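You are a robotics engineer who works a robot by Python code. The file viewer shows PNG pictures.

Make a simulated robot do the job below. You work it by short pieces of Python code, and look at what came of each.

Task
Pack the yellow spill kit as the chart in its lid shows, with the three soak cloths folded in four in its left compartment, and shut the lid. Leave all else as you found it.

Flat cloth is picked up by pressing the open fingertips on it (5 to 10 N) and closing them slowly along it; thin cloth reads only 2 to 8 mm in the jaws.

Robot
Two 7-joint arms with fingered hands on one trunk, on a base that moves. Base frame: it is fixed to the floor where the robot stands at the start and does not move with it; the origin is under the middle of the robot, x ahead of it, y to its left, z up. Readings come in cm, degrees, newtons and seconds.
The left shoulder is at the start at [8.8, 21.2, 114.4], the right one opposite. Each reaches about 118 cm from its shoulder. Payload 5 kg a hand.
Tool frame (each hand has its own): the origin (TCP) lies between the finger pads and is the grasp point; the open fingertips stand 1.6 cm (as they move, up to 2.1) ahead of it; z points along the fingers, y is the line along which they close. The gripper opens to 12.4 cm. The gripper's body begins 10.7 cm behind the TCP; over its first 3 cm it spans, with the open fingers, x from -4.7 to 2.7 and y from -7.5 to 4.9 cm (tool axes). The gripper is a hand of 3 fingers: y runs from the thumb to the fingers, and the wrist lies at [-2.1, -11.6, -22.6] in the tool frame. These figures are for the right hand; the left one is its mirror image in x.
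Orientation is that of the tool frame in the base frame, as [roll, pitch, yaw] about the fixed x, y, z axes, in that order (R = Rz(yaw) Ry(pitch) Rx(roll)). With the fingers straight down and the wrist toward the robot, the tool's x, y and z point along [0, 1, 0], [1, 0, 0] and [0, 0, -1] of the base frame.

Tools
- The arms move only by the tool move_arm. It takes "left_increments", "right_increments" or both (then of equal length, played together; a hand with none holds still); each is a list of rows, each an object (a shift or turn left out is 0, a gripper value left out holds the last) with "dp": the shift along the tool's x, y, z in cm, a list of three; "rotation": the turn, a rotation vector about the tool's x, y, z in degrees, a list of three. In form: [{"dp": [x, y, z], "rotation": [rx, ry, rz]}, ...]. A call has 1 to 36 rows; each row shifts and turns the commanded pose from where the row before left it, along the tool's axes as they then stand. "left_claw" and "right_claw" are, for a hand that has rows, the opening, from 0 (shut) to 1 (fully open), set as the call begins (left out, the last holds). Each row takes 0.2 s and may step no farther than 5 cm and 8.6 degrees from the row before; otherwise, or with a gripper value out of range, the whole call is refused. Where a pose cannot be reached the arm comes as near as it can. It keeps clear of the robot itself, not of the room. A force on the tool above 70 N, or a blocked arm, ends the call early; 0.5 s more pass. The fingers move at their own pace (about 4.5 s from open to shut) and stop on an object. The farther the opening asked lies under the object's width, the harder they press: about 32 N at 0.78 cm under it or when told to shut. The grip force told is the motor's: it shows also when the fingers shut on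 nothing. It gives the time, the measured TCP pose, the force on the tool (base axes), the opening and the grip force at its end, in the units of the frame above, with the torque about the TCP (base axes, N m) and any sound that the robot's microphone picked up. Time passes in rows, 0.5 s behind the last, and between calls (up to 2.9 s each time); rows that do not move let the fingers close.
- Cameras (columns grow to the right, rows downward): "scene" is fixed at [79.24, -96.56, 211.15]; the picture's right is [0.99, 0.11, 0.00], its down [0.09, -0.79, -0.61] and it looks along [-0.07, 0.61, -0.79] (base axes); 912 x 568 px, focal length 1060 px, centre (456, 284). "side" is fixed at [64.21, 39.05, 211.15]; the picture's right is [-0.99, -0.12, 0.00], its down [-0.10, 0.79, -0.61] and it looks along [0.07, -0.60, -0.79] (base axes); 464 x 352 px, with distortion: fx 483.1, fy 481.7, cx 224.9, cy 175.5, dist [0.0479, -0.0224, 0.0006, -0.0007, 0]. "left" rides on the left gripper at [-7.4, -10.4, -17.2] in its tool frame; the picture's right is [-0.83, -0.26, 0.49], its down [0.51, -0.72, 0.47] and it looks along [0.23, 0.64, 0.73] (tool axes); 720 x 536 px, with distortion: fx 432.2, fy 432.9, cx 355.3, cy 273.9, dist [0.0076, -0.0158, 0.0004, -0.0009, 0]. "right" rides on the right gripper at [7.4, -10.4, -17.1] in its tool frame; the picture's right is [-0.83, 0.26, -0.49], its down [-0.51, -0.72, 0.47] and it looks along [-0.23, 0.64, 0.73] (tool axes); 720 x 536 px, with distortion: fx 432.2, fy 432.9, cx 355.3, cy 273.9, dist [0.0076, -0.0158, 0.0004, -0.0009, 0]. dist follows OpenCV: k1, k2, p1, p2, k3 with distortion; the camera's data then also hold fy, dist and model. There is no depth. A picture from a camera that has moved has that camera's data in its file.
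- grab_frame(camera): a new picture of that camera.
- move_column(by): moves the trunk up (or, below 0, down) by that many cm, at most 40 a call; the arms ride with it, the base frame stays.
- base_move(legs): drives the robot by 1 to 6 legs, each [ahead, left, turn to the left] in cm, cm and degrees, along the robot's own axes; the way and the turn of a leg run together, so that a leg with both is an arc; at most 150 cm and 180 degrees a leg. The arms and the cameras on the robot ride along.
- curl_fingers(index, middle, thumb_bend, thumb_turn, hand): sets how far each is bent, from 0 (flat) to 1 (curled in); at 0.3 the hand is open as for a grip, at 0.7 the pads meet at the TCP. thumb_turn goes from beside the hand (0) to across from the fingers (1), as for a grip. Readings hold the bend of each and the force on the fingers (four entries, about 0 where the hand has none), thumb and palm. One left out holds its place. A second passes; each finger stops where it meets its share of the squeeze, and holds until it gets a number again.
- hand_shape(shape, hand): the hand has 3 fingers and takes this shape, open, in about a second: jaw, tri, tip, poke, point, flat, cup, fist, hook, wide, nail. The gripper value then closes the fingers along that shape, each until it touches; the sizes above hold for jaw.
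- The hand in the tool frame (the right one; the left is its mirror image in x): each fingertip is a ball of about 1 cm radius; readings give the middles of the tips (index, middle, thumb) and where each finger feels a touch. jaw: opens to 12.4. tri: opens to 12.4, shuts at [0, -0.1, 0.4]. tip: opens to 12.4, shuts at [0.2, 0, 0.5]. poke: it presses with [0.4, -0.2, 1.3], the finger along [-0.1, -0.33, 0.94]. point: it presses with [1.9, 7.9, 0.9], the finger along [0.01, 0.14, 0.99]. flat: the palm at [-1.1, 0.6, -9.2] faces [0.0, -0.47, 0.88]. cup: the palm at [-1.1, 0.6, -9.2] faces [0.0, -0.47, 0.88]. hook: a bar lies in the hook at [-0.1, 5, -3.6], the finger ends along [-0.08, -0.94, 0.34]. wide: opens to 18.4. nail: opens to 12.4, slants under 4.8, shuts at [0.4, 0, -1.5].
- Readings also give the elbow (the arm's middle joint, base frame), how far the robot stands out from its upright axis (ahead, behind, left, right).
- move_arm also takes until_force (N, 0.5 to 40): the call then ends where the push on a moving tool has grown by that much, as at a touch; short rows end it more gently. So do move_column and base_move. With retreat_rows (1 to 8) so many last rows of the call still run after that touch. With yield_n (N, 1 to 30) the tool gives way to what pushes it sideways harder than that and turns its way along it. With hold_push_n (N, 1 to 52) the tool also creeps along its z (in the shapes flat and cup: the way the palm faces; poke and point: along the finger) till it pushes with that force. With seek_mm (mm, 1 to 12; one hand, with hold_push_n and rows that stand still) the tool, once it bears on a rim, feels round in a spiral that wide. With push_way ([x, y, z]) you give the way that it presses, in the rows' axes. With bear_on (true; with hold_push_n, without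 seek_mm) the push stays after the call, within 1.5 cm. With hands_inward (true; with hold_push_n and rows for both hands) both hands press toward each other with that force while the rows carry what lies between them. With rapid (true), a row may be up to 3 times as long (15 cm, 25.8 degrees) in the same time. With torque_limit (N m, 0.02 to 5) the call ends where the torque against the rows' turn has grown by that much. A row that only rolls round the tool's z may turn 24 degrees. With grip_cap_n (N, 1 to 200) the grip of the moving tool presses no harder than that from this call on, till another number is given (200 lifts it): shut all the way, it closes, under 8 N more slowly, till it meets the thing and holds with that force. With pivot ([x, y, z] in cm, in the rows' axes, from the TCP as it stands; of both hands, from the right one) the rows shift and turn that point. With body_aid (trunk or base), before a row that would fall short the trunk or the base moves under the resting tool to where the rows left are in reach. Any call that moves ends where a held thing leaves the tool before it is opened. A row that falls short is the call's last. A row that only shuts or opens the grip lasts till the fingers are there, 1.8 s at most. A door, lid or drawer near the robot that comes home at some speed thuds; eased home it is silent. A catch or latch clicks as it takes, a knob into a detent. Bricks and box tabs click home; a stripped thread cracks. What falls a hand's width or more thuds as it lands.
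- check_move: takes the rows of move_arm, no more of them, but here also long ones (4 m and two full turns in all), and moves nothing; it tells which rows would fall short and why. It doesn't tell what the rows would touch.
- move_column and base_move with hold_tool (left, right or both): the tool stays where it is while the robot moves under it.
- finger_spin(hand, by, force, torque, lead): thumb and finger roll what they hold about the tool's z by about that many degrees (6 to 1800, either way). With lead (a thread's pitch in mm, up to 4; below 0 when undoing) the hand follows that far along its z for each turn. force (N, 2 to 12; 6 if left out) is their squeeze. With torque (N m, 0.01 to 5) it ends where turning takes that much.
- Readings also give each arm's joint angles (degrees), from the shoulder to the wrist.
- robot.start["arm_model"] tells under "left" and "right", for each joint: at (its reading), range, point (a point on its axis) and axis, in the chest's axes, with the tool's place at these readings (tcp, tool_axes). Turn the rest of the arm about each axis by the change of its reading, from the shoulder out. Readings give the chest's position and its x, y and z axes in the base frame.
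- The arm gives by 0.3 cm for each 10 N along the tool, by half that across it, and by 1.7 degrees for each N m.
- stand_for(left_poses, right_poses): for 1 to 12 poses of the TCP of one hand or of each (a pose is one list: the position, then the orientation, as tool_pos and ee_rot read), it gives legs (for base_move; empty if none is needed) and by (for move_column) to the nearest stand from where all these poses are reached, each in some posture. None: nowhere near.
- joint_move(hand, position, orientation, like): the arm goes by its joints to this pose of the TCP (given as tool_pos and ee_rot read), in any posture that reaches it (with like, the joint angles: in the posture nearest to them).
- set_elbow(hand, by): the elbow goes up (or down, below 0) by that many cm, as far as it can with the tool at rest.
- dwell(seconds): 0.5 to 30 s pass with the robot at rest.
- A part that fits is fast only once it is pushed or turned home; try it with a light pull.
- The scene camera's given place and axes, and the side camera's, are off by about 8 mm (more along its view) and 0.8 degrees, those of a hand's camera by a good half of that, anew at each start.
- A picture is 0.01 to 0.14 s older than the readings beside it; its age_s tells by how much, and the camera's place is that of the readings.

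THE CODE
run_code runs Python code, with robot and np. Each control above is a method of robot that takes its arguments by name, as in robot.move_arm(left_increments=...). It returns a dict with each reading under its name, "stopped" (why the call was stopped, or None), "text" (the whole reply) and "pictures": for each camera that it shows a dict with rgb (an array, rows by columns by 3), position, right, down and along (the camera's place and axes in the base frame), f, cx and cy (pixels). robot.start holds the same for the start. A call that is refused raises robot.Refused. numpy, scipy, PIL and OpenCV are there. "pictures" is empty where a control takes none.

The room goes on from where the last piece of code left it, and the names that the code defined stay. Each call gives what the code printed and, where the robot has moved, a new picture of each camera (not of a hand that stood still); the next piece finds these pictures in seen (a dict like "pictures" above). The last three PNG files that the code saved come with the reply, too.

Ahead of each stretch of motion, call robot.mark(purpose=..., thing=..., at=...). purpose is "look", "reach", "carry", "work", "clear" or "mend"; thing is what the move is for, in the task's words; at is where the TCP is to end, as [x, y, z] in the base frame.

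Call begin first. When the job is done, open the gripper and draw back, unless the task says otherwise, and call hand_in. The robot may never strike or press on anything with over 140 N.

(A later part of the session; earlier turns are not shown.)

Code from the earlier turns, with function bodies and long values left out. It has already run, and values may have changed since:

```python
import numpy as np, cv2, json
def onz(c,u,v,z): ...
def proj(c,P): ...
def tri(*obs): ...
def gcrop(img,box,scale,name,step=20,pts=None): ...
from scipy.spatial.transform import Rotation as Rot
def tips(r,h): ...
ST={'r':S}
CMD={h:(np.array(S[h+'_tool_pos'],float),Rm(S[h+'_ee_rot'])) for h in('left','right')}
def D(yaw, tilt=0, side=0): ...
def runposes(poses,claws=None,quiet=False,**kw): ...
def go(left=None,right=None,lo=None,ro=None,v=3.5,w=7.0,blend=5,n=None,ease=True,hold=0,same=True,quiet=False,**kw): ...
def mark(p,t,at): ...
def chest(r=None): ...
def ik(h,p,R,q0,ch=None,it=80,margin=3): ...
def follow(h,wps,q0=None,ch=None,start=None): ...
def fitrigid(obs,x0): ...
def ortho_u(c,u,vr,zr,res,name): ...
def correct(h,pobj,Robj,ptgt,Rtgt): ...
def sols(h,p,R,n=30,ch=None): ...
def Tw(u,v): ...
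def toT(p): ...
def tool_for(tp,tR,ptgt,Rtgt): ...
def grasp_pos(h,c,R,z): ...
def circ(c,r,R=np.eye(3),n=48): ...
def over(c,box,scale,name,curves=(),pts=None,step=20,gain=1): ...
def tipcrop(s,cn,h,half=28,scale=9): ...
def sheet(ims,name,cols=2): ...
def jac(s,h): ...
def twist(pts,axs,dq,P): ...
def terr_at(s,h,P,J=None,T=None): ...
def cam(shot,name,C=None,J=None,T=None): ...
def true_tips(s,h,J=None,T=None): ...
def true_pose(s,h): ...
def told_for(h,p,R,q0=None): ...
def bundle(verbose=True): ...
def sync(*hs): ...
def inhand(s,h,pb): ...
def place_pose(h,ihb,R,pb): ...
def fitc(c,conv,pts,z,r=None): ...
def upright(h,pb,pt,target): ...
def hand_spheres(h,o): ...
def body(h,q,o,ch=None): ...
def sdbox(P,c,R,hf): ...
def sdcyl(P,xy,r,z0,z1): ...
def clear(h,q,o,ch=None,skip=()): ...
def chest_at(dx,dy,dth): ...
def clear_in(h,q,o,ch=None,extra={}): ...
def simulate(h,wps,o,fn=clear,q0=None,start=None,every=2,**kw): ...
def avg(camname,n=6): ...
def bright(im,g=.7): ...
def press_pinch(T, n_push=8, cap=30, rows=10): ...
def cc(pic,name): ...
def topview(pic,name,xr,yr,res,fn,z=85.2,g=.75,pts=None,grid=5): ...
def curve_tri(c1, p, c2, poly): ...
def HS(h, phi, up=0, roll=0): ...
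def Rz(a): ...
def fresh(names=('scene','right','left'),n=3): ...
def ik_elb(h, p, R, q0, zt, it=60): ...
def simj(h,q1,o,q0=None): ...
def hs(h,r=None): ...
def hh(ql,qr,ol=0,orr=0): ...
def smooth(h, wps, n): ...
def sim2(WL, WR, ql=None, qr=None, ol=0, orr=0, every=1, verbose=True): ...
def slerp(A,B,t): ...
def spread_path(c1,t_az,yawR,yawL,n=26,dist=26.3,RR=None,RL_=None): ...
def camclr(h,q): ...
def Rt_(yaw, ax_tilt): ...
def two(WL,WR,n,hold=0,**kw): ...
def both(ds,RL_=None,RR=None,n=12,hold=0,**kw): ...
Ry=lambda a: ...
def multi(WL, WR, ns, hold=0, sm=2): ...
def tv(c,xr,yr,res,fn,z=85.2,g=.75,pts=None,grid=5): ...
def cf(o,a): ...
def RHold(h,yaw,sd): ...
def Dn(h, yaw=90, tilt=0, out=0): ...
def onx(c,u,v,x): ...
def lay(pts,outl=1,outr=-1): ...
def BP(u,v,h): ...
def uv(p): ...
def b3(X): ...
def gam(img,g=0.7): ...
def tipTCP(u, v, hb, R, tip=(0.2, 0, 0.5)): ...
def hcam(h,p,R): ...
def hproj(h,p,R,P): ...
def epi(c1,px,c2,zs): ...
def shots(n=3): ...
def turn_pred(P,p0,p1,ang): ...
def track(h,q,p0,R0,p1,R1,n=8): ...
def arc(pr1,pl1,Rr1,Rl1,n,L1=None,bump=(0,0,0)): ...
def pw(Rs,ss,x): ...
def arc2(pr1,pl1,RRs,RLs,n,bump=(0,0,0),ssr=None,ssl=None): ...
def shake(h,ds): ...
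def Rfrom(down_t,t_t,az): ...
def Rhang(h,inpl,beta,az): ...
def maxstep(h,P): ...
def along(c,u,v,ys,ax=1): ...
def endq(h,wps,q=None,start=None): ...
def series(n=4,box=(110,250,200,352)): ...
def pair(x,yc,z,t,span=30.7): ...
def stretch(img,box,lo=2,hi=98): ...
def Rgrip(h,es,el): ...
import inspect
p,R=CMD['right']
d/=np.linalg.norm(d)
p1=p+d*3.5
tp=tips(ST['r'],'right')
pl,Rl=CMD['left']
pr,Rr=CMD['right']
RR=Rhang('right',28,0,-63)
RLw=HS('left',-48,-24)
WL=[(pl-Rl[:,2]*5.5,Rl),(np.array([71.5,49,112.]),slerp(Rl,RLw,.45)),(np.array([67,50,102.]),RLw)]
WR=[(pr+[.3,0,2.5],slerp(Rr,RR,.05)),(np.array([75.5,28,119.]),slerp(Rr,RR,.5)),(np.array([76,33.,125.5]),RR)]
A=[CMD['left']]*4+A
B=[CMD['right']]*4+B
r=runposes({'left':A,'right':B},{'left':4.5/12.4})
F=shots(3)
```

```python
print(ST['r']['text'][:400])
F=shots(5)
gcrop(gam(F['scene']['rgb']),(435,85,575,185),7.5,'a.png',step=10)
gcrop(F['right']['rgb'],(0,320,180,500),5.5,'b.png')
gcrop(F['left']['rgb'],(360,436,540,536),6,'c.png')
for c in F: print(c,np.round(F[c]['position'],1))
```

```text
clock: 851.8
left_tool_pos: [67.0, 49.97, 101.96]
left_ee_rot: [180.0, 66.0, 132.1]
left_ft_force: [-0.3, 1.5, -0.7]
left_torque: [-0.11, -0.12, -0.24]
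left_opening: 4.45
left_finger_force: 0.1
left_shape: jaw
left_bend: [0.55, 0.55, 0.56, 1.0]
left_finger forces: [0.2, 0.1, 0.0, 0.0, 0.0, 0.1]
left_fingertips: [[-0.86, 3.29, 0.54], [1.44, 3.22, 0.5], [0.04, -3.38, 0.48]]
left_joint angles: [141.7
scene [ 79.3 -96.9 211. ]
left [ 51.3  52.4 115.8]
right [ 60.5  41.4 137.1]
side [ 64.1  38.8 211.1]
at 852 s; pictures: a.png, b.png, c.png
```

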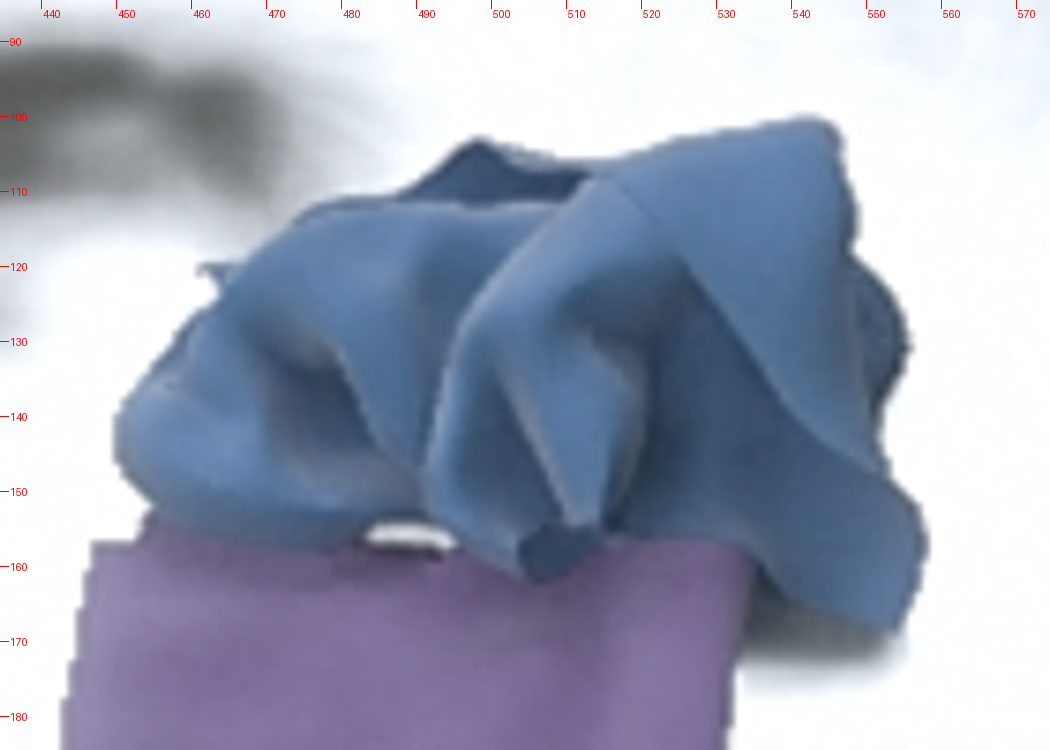

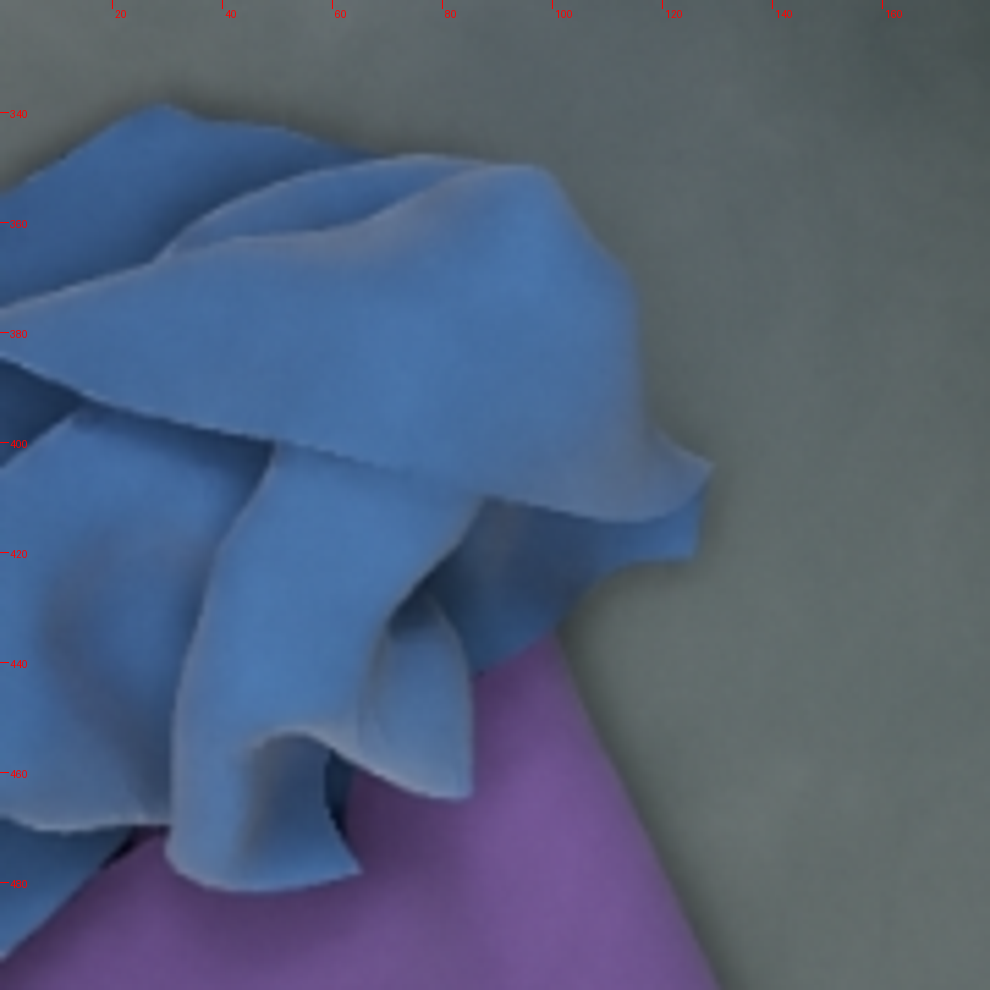

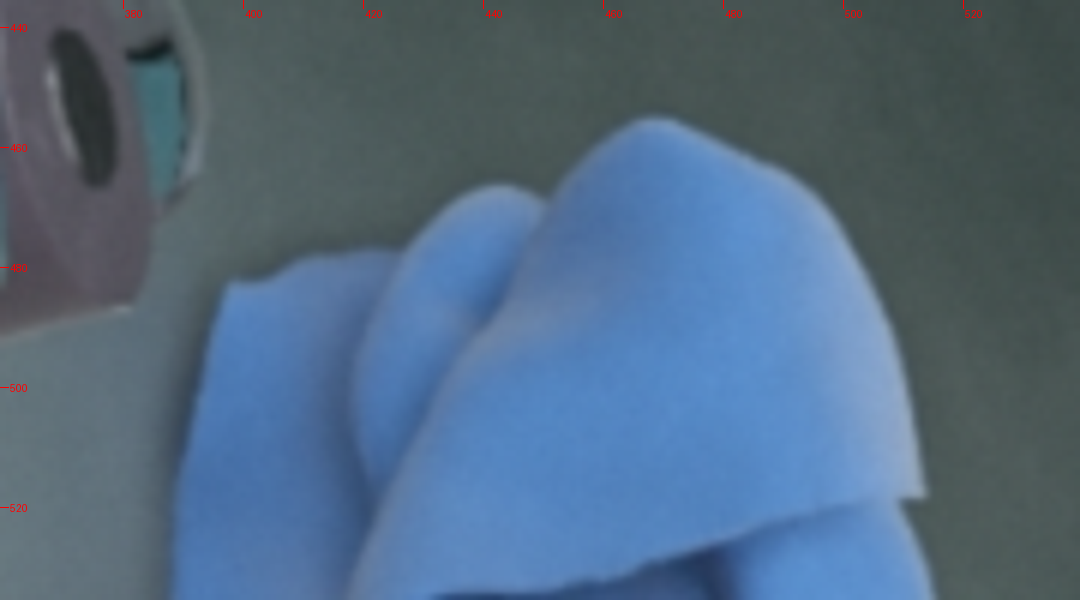

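```python
S,Rr_,Lc=F['scene'],F['right'],F['left']
print('peak',tri((S,543,100),(Rr_,97,350),(Lc,468,455)))
print('tipA',tri((S,511,157),(Rr_,85,464)))
print('tipB',tri((S,506,162),(Rr_,50,481)),tri((S,514,158),(Rr_,65,478)))
print('far',tri((S,553,168),(Rr_,126,420)),tri((S,557,153),(Rr_,129,404)))
print('leftcorner',tri((Rr_,29,338),(Lc,398,483)))
print('flap edge right',tri((Lc,512,518),(S,498,103)))
for z in(86,88,90,92,94): print(z,onz(S,461,120,z).round(1),onz(S,498,103,z).round(1),onz(Rr_,0,384,z).round(1),onz(Lc,418,535,z).round(1))
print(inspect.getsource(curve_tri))
print(curve_tri(Rr_,[(0,384),(15,391),(50,400),(88,410),(115,414)],Lc,[(430,535),(460,531),(485,523),(512,518)]))
print(curve_tri(Rr_,[(0,384),(15,391),(50,400),(88,410),(115,414)],S,[(498,103),(513,108),(526,120),(540,139),(551,147)]))
```

```text
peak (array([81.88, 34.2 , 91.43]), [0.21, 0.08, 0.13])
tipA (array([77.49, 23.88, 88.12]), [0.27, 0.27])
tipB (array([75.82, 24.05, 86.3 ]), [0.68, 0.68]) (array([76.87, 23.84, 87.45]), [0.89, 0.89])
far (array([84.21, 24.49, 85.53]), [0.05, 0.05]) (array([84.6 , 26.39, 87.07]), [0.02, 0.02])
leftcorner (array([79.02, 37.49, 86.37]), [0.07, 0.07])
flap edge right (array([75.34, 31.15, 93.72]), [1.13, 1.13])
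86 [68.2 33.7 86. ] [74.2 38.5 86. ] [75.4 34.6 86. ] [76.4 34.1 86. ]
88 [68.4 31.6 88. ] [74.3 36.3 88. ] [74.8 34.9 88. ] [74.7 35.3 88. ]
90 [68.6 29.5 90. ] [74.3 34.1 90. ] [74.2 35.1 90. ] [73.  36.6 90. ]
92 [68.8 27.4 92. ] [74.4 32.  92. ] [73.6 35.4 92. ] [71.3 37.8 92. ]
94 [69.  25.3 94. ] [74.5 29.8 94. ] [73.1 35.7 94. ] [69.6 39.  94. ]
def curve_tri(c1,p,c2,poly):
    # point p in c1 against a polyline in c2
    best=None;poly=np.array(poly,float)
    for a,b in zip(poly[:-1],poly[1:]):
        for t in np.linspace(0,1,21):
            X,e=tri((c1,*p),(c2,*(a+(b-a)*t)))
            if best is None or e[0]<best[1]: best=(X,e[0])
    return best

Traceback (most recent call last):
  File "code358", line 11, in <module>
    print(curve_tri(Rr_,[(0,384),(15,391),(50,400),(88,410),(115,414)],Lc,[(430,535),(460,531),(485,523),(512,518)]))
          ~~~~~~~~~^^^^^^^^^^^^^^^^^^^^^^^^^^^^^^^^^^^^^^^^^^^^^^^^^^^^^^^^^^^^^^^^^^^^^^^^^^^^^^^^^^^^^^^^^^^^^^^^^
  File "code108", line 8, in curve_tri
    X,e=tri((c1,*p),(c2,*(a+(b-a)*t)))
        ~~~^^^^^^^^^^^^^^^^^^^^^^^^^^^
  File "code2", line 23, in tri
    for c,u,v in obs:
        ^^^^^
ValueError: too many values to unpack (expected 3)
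at 852 s; pictures: none, as the robot has not moved
```

```python
pr1=np.array([71,20.,108]);RR=D(95,0,0)
pl1=np.array([69,51.,102]);RL1=HS('left',-52,-52)
pts=[[68,33,87],[84,25,86],[79,37.5,86.4],[67,28,88],[76,24,87]]
print(hproj('right',pr1,RR,pts));print(hproj('left',pl1,RL1,pts))
A,B=two([(pl1,RL1)],[(pr1,RR)],10)
print(maxstep('left',A),maxstep('right',B))
sim2(A,B,ol=4.5,orr=4,every=5)
```

```text
[[ 68. 393.]
 [258. 304.]
 [116. 264.]
 [120. 437.]
 [228. 369.]]
[[570. 612.]
 [666. 446.]
 [519. 434.]
 [663. 672.]
 [700. 546.]]
(np.float64(0.36), np.float64(4.6)) (np.float64(3.63), np.float64(5.76))
0 L [ 67.  50. 102.] [ 139.  107. -132.  117.   36.   -9.  115.] [  2.  66. 120.] R [ 76.  33. 125.] [133. -14. -88.  70.  63. -92.  47.] [ 54.  -9. 142.] hh 21.1
5 L [ 68.  51. 102.] [ 119.  101. -109.  117.   55.  -23.   93.] [  6.  67. 125.] R [ 73.  24. 114.] [123.   1. -88.  93.  59. -92.  75.] [ 58. -21. 134.] hh 16.8
9 L [ 69.  51. 102.] [ 118.   98. -105.  117.   59.  -34.   85.] [  8.  67. 126.] R [ 71.  20. 108.] [117.   9. -88. 103.  56. -90.  88.] [ 59. -27. 129.] hh 18.1
{'ikL': (-0.0, 0), 'ikR': (-0.0, 0)}
at 852 s; pictures: none, as the robot has not moved
```

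```python
F0=F
pr1=np.array([72,21.5,104]);RR=D(95,0,0)
print(hproj('right',pr1,RR,pts))
simulate('right',[(pr1,RR)],5)
mark('mend','blue soak cloth',pr1)
r=go(right=[(pr1,RR)],ro=5)
F=shots(5)
gcrop(F['right']['rgb'],(0,220,320,500),3.4,'a.png')
```

```text
[[ 77. 402.]
 [280. 303.]
 [128. 259.]
 [136. 451.]
 [251. 374.]]
{'ik': (np.float64(-0.0), [76.0, 32.0, 124.0])} q [114.   7. -91. 100.  53. -88.  88.] elb [ 59. -26. 127.]
right pos [ 72.07  21.39 104.06] rot [180.    0.   94.8] F [ 0.1 -0.1 -0.3] T [ 0.01  0.01 -0.01] open 5.04 grip 0.0 elb [ 59. -26. 127.] q [115.   8. -91. 100.  53. -88.  88.]
  | right joints allow a turn about the tool's z of: [110.0, -230.0]
at 854 s; pictures: scene, right, side, a.png
```

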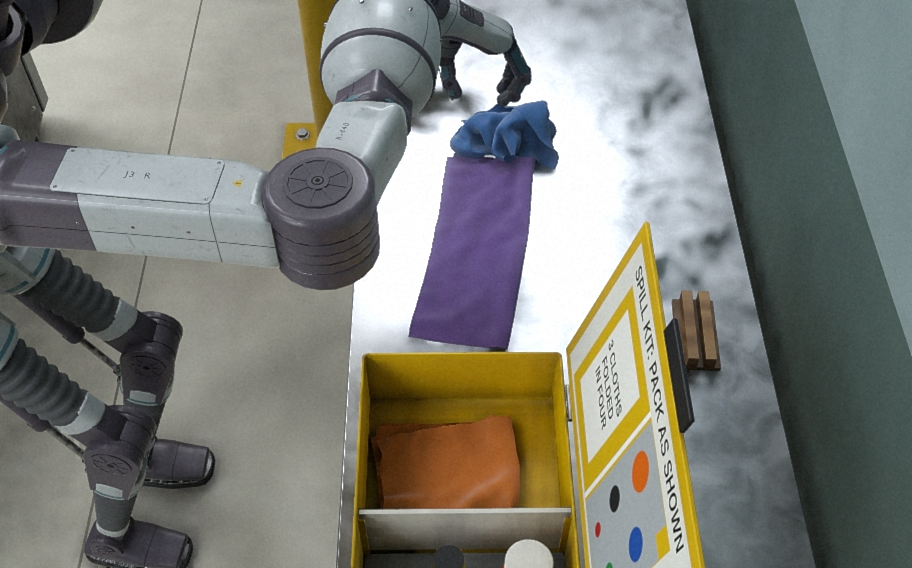

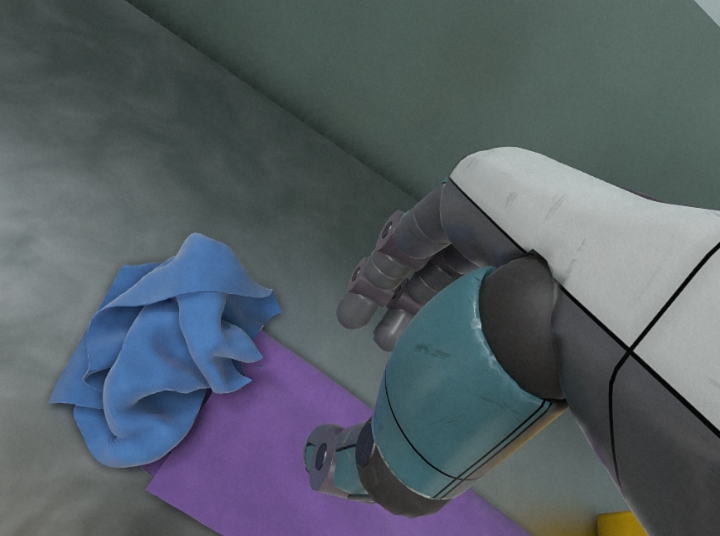

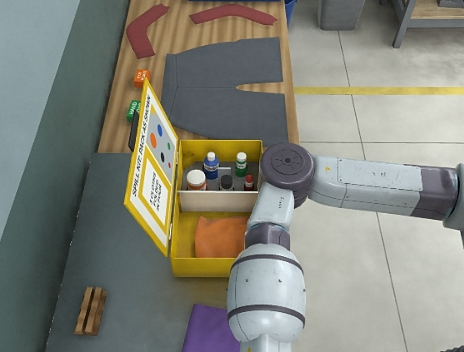

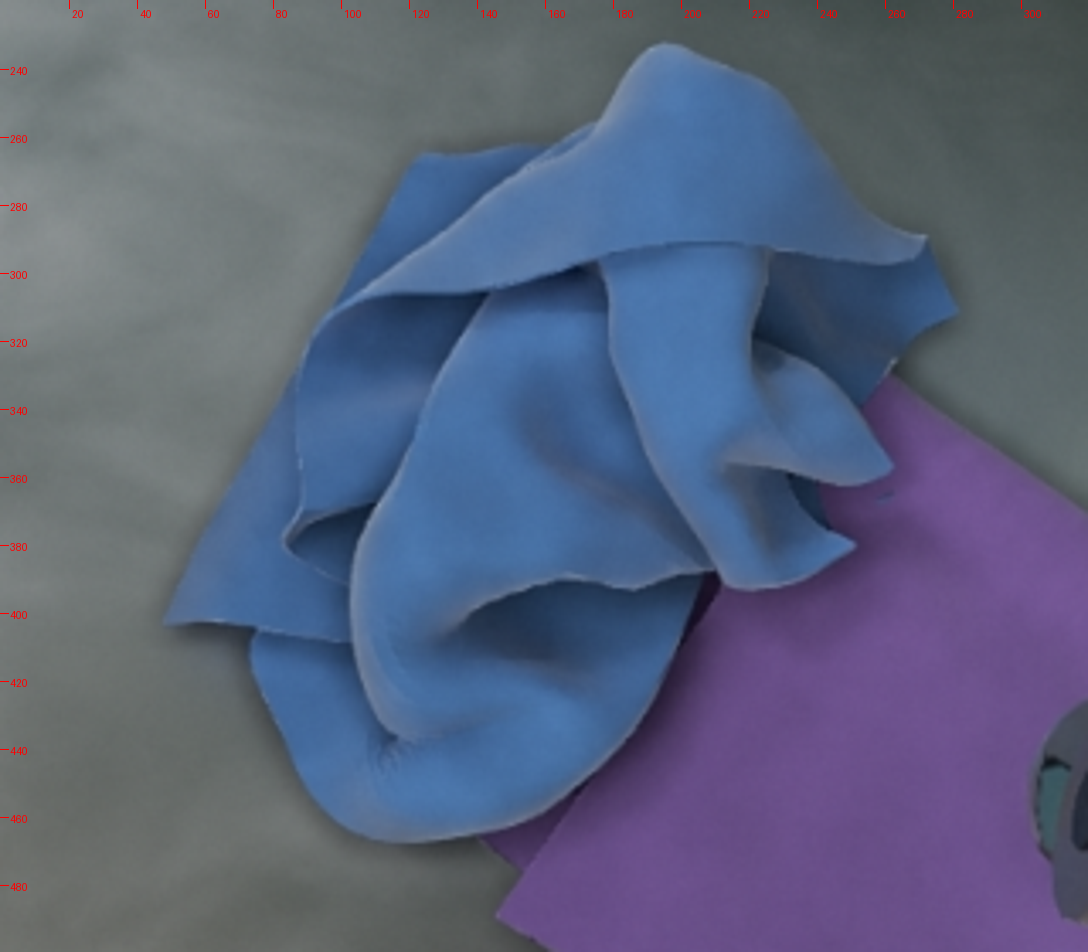

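```python
R2=F['right'];R1=F0['right'];S=F['scene'];L1=F0['left']
print('C1',tri((R2,48,403),(S,461,120)))
print('vertex',tri((R2,122,265),(R1,29,338),(L1,398,483)))
for nm,p in dict(e2=(103,408),e2b=(75,404),e1=(85,330),lobe=(120,467),l2=(73,412),tube=(83,380)).items(): print(nm,[onz(R2,*p,z).round(1) for z in(85.5,86.5,87.5)])
print('A',tri((R2,262,357),(R1,85,464),(S,511,157)))
print('B',tri((R2,251,380),(R1,65,478)))
print('far',tri((R2,281,311),(R1,126,420),(S,553,168)),tri((R2,271,289),(R1,129,404)))
print('V tip',onz(R2,260,365,86))
for p in [(250,296),(225,293),(200,291),(175,297),(145,305),(120,306),(100,310)]:
    print(p,curve_tri(R2,p,S,[(489,110),(498,103),(513,108),(526,120),(540,139),(551,147)]),curve_tri(R2,p,R1,[(0,384),(15,391),(50,400),(88,410),(115,414)]))
for p in [(215,390),(230,392),(213,356),(240,361),(235,372)]:
    print(p,curve_tri(R2,p,R1,[(30,475),(40,481),(55,481),(65,478),(59,465),(60,456),(52,452),(45,455),(52,452),(70,461),(85,464)]))
gcrop(gam(R2['rgb']),(180,270,300,410),7,'a.png',step=10)
gcrop(gam(R2['rgb']),(35,290,175,450),6,'b.png',step=10)
```

```text
C1 (array([68.16, 34.5 , 85.21]), [0.03, 0.03])
vertex (array([79.05, 37.45, 86.27]), [0.06, 0.1, 0.06])
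e2 [array([69.5, 31.4, 85.5]), array([69.3, 31.3, 86.5]), array([69. , 31.2, 87.5])]
e2b [array([68.8, 33.1, 85.5]), array([68.6, 32.9, 86.5]), array([68.4, 32.8, 87.5])]
e1 [array([73.4, 36.1, 85.5]), array([73.1, 35.8, 86.5]), array([72.7, 35.6, 87.5])]
lobe [array([66.9, 28.1, 85.5]), array([66.7, 28.1, 86.5]), array([66.6, 28.1, 87.5])]
l2 [array([68.4, 32.8, 85.5]), array([68.2, 32.7, 86.5]), array([68. , 32.5, 87.5])]
tube [array([70.4, 33.7, 85.5]), array([70.1, 33.6, 86.5]), array([69.9, 33.4, 87.5])]
A (array([77.6 , 23.92, 88.23]), [0.28, 0.13, 0.41])
B (array([75.94, 23.76, 87.69]), [0.05, 0.05])
far (array([84.21, 24.44, 85.58]), [0.07, 0.07, 0.05]) (array([84.51, 26.43, 87.28]), [0.03, 0.03])
V tip [78.28 23.52 86.  ]
(250, 296) (array([81.78, 27.63, 88.69]), 0.0) (array([81.  , 27.64, 89.92]), 0.01)
(225, 293) (array([81.08, 29.47, 88.  ]), 0.0) (array([78.98, 29.3 , 91.59]), 0.01)
(200, 291) (array([78.85, 30.97, 89.96]), 0.01) (array([77.52, 30.74, 92.36]), 0.0)
(175, 297) (array([76.66, 31.93, 91.23]), 0.01) (array([76.63, 31.92, 91.29]), 0.0)
(145, 305) (array([75.26, 33.21, 90.54]), 0.0) (array([75.58, 33.33, 89.83]), 0.0)
(120, 306) (array([74.71, 34.61, 89.42]), 0.01) (array([74.66, 34.58, 89.59]), 0.0)
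(100, 310) (array([74.13, 35.63, 88.43]), 0.01) (array([73.91, 35.22, 89.9 ]), 0.34)
(215, 390) (array([73.71, 25.72, 88.03]), 0.0)
(230, 392) (array([74.46, 24.61, 87.3 ]), 0.01)
(213, 356) (array([72.19, 27.45, 96.48]), 0.0)
(240, 361) (array([76.66, 25.32, 88.03]), 0.02)
(235, 372) (array([74.06, 25.5 , 91.87]), 0.0)
at 854 s; pictures: a.png, b.png
```

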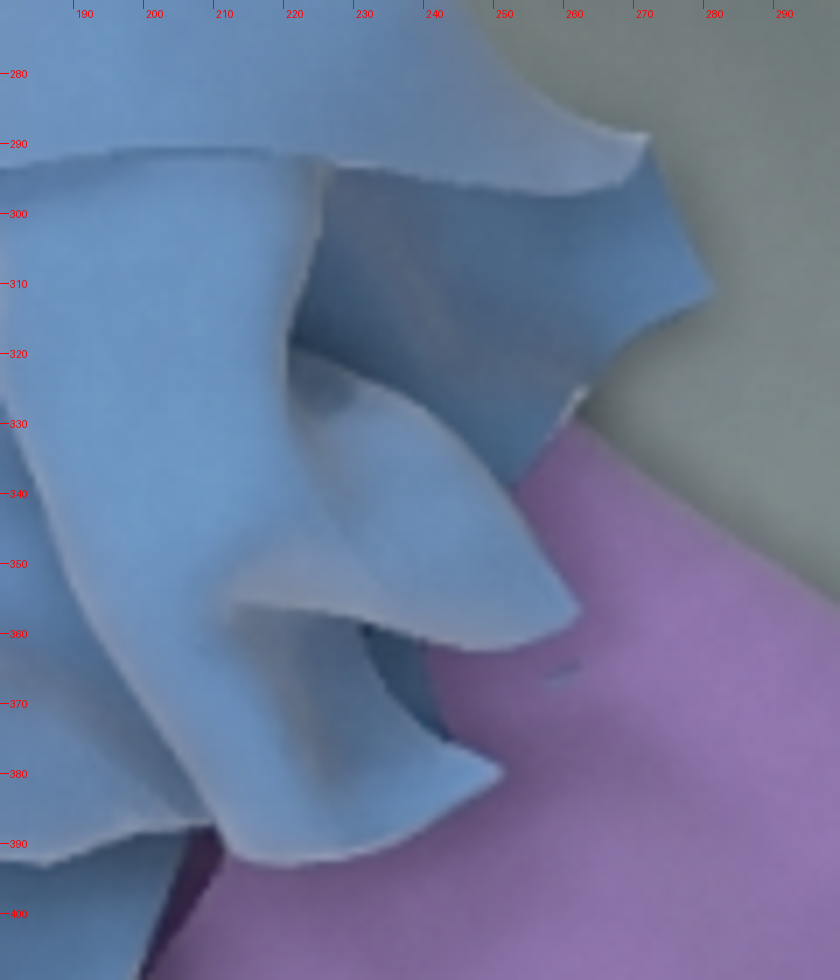

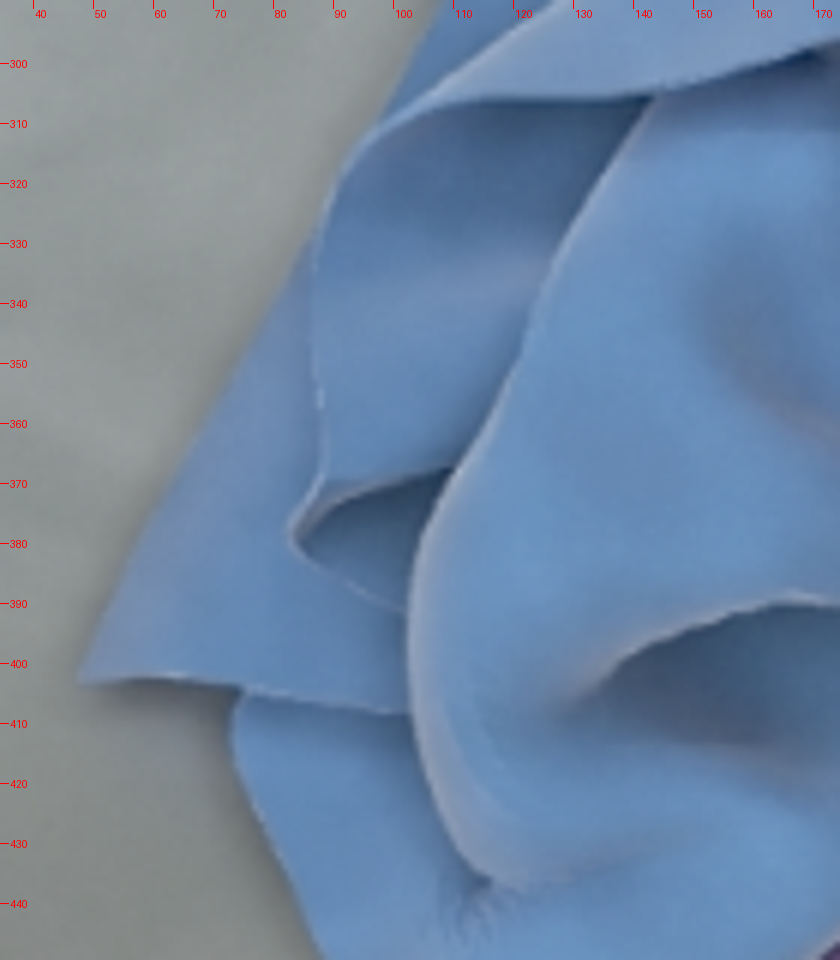

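```python
F=shots(12);S=F['scene'];R2=F['right']
sl=[(513,108),(505,115),(499,123),(494,135),(491,148),(497,157),(505,162)]
for p in [(177,300),(180,325),(188,348),(200,370),(210,388)]: print('L',p,curve_tri(R2,p,S,sl))
sr=[(524,117),(512,122),(510,126),(515,130),(521,137),(520,146),(514,156)]
for p in [(224,297),(220,318),(230,322),(240,329),(252,344)]: print('R',p,curve_tri(R2,p,S,sr))
se=[(499,129),(503,138),(508,149),(511,157)]
for p in [(213,356),(225,357),(240,361),(252,362)]: print('E',p,curve_tri(R2,p,S,se))
print(proj(S,[[75.94,23.76,87.69],[77.6,23.9,88.2],[78.28,23.5,86],[74.46,24.6,87.3]]))
gcrop(stretch(S['rgb'],(490,110,525,160)),(475,100,545,175),13,'a.png',step=5,pts=proj(S,[[75.94,23.76,87.69],[77.6,23.9,88.2],[74.46,24.6,87.3]]))
gcrop(stretch(R2['rgb'],(185,300,250,385)),(165,285,285,405),8,'b.png',step=10)
gcrop(stretch(R1['rgb'],(35,410,80,470)),(10,395,110,495),9,'c.png',step=10)
```

```text
L (177, 300) (array([76.67, 31.72, 91.  ]), 0.01)
L (180, 325) (array([75.48, 30.5 , 90.36]), 0.0)
L (188, 348) (array([74.67, 29.1 , 89.61]), 0.01)
L (200, 370) (array([74.14, 27.48, 88.66]), 0.01)
L (210, 388) (array([73.84, 26.09, 87.49]), 0.0)
R (224, 297) (array([78.55, 29.18, 91.73]), 0.0)
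R (220, 318) (array([77.13, 28.51, 91.39]), 0.02)
R (230, 322) (array([76.97, 27.75, 91.99]), 0.01)
R (240, 329) (array([76.8 , 26.89, 92.24]), 0.0)
R (252, 344) (array([78.27, 25.28, 88.49]), 0.02)
E (213, 356) (array([76.65, 27.25, 86.19]), 0.0)
E (225, 357) (array([76.06, 26.5 , 88.57]), 0.0)
E (240, 361) (array([76.83, 25.29, 87.71]), 0.0)
E (252, 362) (array([76.47, 24.61, 89.49]), 0.0)
[[502.89 158.28]
 [513.35 156.14]
 [516.76 167.74]
 [494.05 155.62]]
at 854 s; pictures: a.png, b.png, c.png
```

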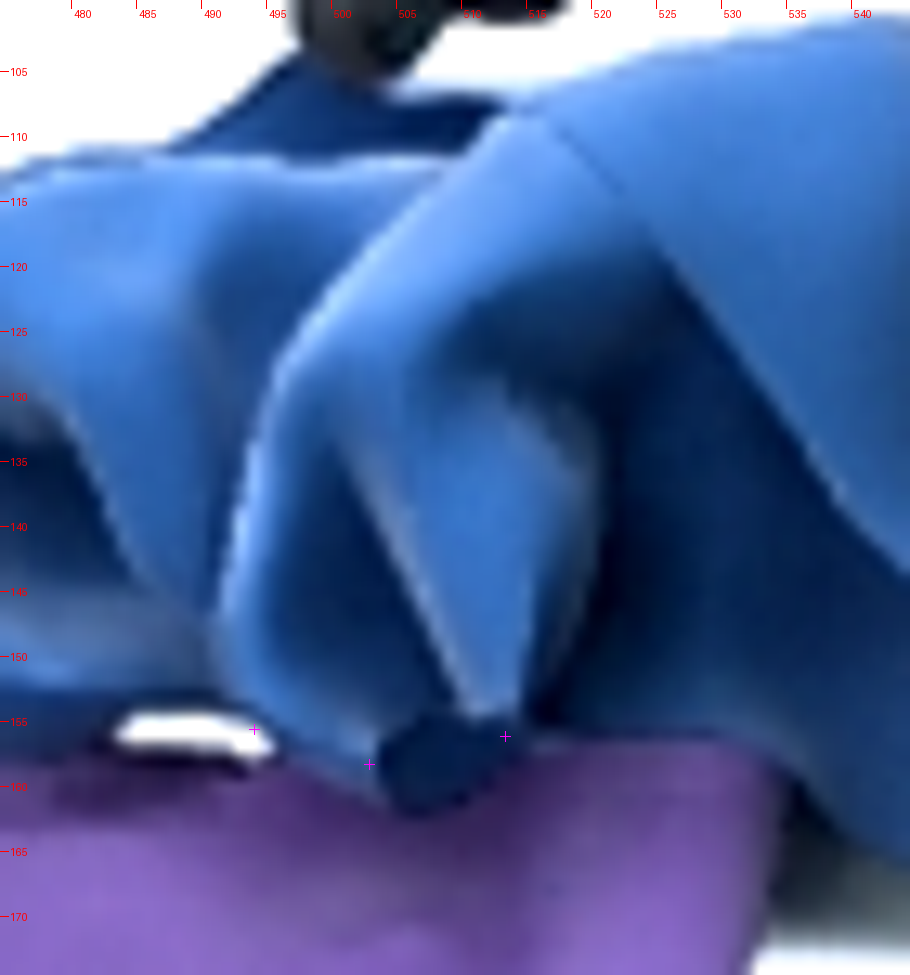

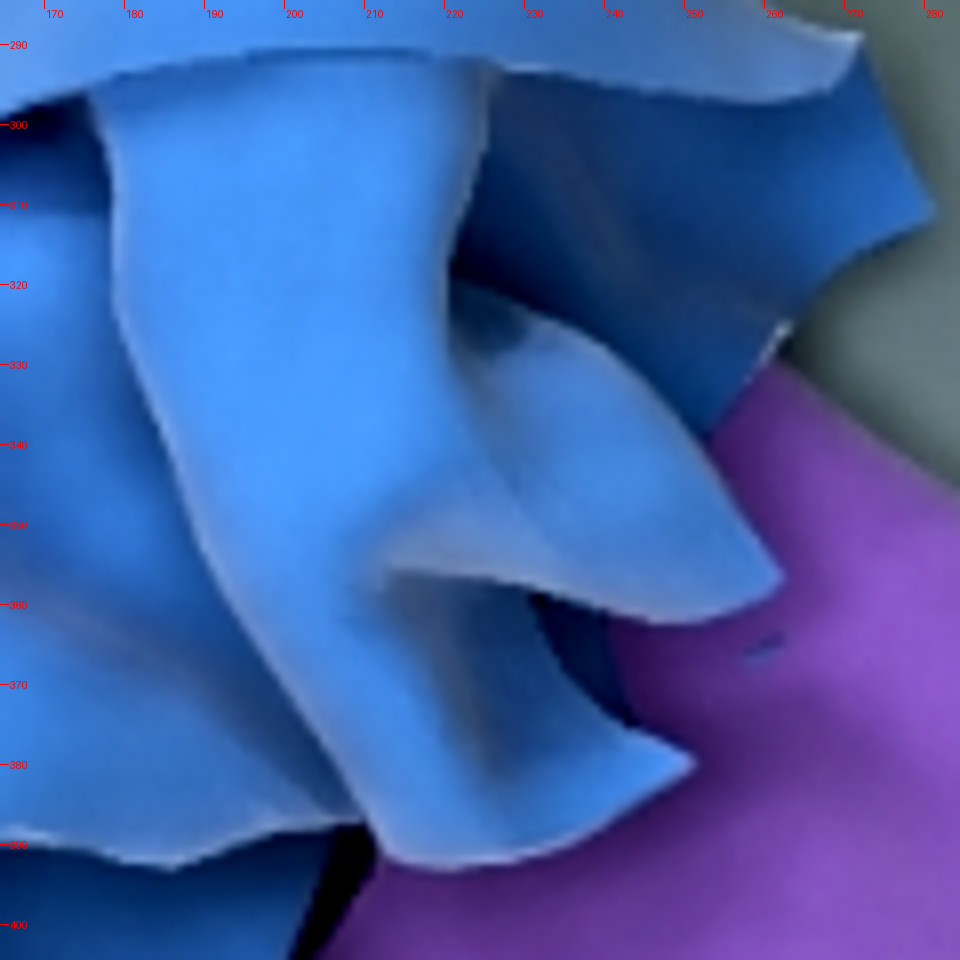

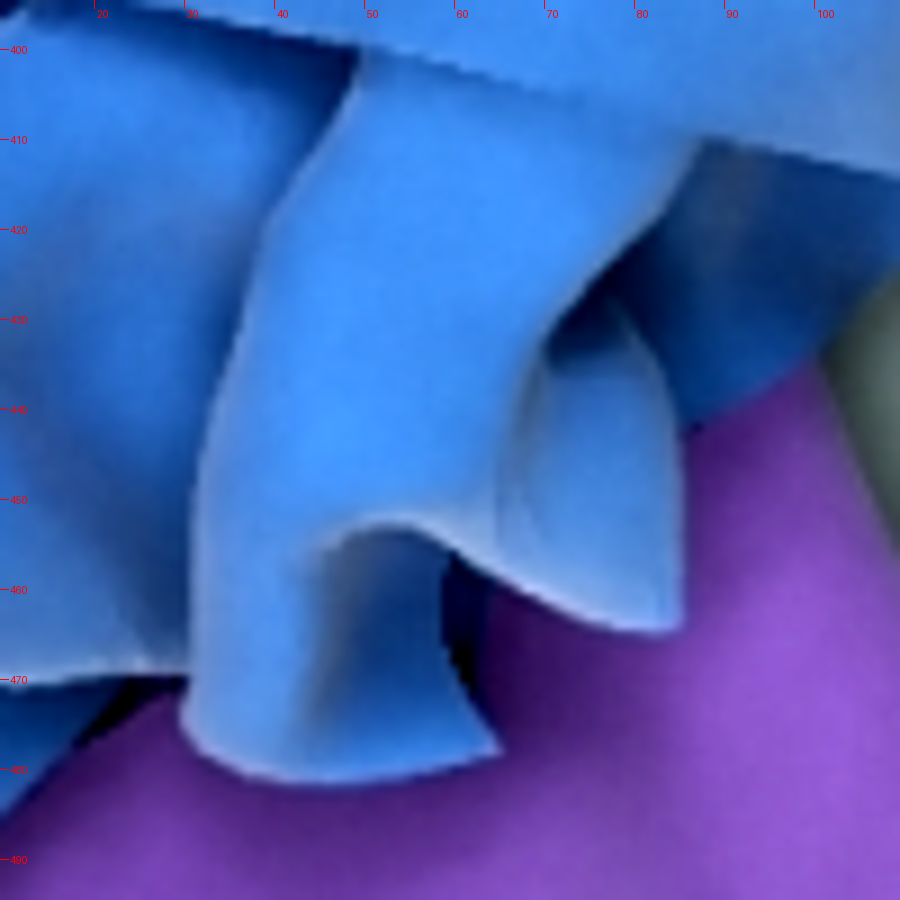

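```python
sb=[(466,126),(478,129),(483,138),(486,144),(491,149)]
for p in [(140,400),(165,390),(185,393),(205,388)]: print('bulge',p,curve_tri(R2,p,S,sb),curve_tri(R2,p,R1,[(0,467),(10,470),(25,469),(30,469)]))
for c in [(75.9,27.4,88.8),(76.2,28.0,89.3)]:
  for yaw in (80,70):
    R=D(yaw,0,0);c=np.array(c)
    T=[c+R@np.array(t) for t in [(.86,3.1,.5),(-1.45,3.1,.5),(0,-3.1,.5)]]
    print(yaw,np.round(T,1).tolist())
c=np.array([76.0,27.6,89.0]);R=D(75)
T=[c+R@np.array(t) for t in [(.86,3.1,.5),(-1.45,3.1,.5),(0,-3.1,.5),(0,0,.5)]]
gcrop(R2['rgb'],(130,270,300,420),6,'a.png',step=10,pts=proj(R2,T))
gcrop(gam(S['rgb']),(465,100,545,175),12,'b.png',step=5,pts=proj(S,T))
```

```text
bulge (140, 400) (array([70.35, 29.6 , 88.43]), 0.02) (array([70.32, 29.37, 91.62]), 0.79)
bulge (165, 390) (array([71.74, 28.67, 88.46]), 0.0) (array([71.59, 28.63, 89.26]), 0.09)
bulge (185, 393) (array([71.99, 27.43, 89.29]), 0.0) (array([72.61, 27.4 , 87.39]), 0.01)
bulge (205, 388) (array([73.8 , 26.37, 87.03]), 0.01) (array([73.93, 26.36, 86.71]), 0.0)
80 [[79.1, 27.7, 88.3], [78.7, 25.4, 88.3], [72.8, 27.9, 88.3]]
70 [[79.1, 27.1, 88.3], [78.3, 25.0, 88.3], [73.0, 28.5, 88.3]]
80 [[79.4, 28.3, 88.8], [79.0, 26.0, 88.8], [73.1, 28.5, 88.8]]
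70 [[79.4, 27.7, 88.8], [78.6, 25.6, 88.8], [73.3, 29.1, 88.8]]
at 854 s; pictures: a.png, b.png
```

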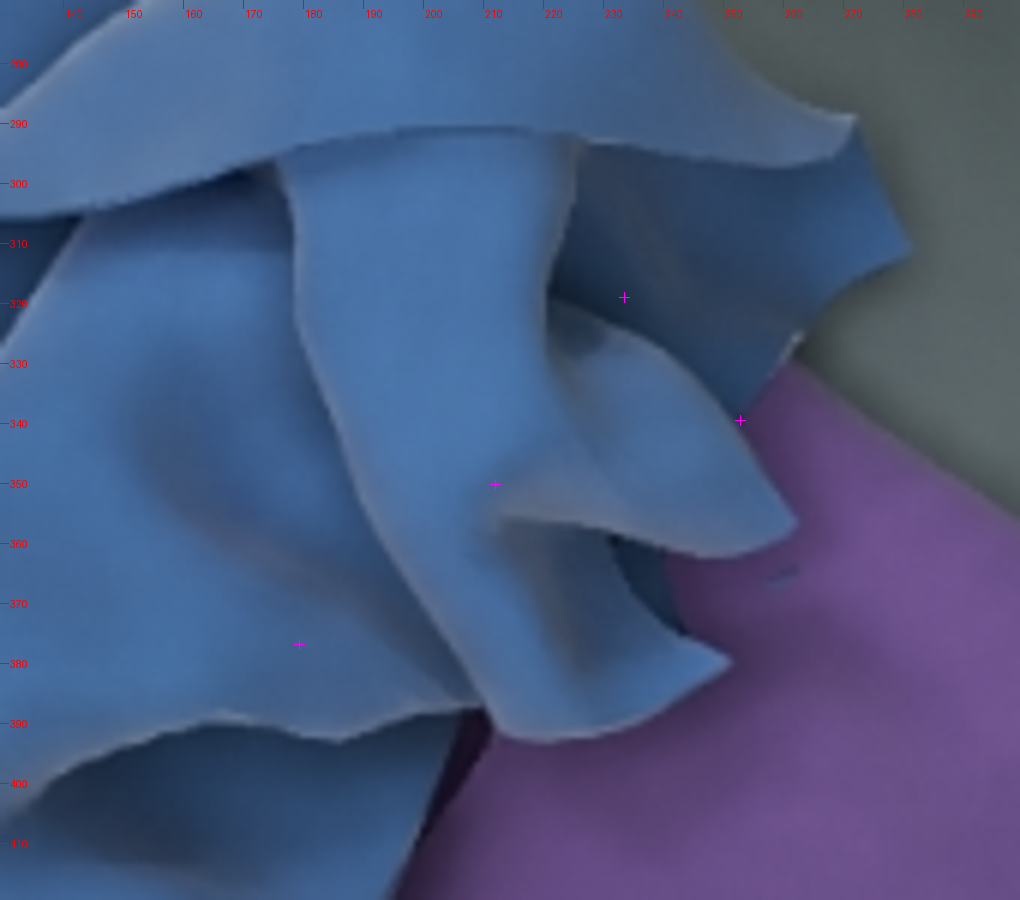

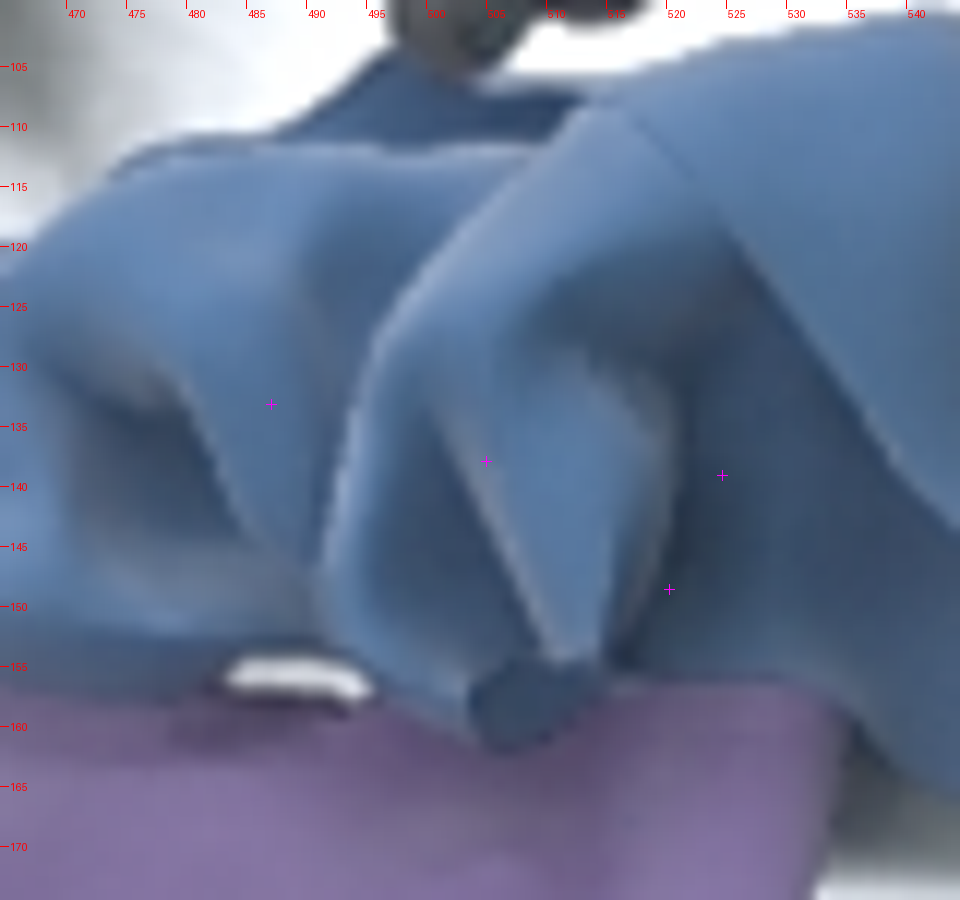

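```python
c=np.array([76.0,27.2,88.9]);R=D(80,-10)
W=[(c+[0,0,6],R),(c,R)]
q=simulate('right',W,4.4);print(hh(np.array(ST['r']['left_joint angles']),q,4.5,4.4))
mark('mend','blue soak cloth',c)
r=go(right=W,ro=4.6,v=2.5)
F=shots(3);tp=tips(r,'right');print(tp)
gcrop(F['right']['rgb'],(160,240,460,536),3.4,'a.png',pts=proj(F['right'],tp))
gcrop(gam(F['scene']['rgb']),(455,90,565,180),9,'b.png',step=10,pts=proj(F['scene'],tp))
```

```text
{'table': (1.9, [76.0, 27.0, 89.0]), 'ik': (np.float64(-0.0), [72.0, 22.0, 103.0])} q [104.  -4. -95.  76.  54. -85.  93.] elb [ 58. -16. 118.]
11.0
right pos [76.16 27.15 89.08] rot [-170.2   -0.3   80.1] F [ 0.1 -0.3 -0.1] T [0.04 0.02 0.02] open 4.62 grip 0.1 elb [ 58. -17. 118.] q [103.  -4. -93.  76.  52. -86.  93.]
  | right joints allow a turn about the tool's z of: [60.0, -150.0]
[[79.46 27.37 88.04]
 [79.04 25.05 88.  ]
 [72.78 27.71 89.37]]
at 856 s; pictures: scene, right, side, a.png, b.png
```

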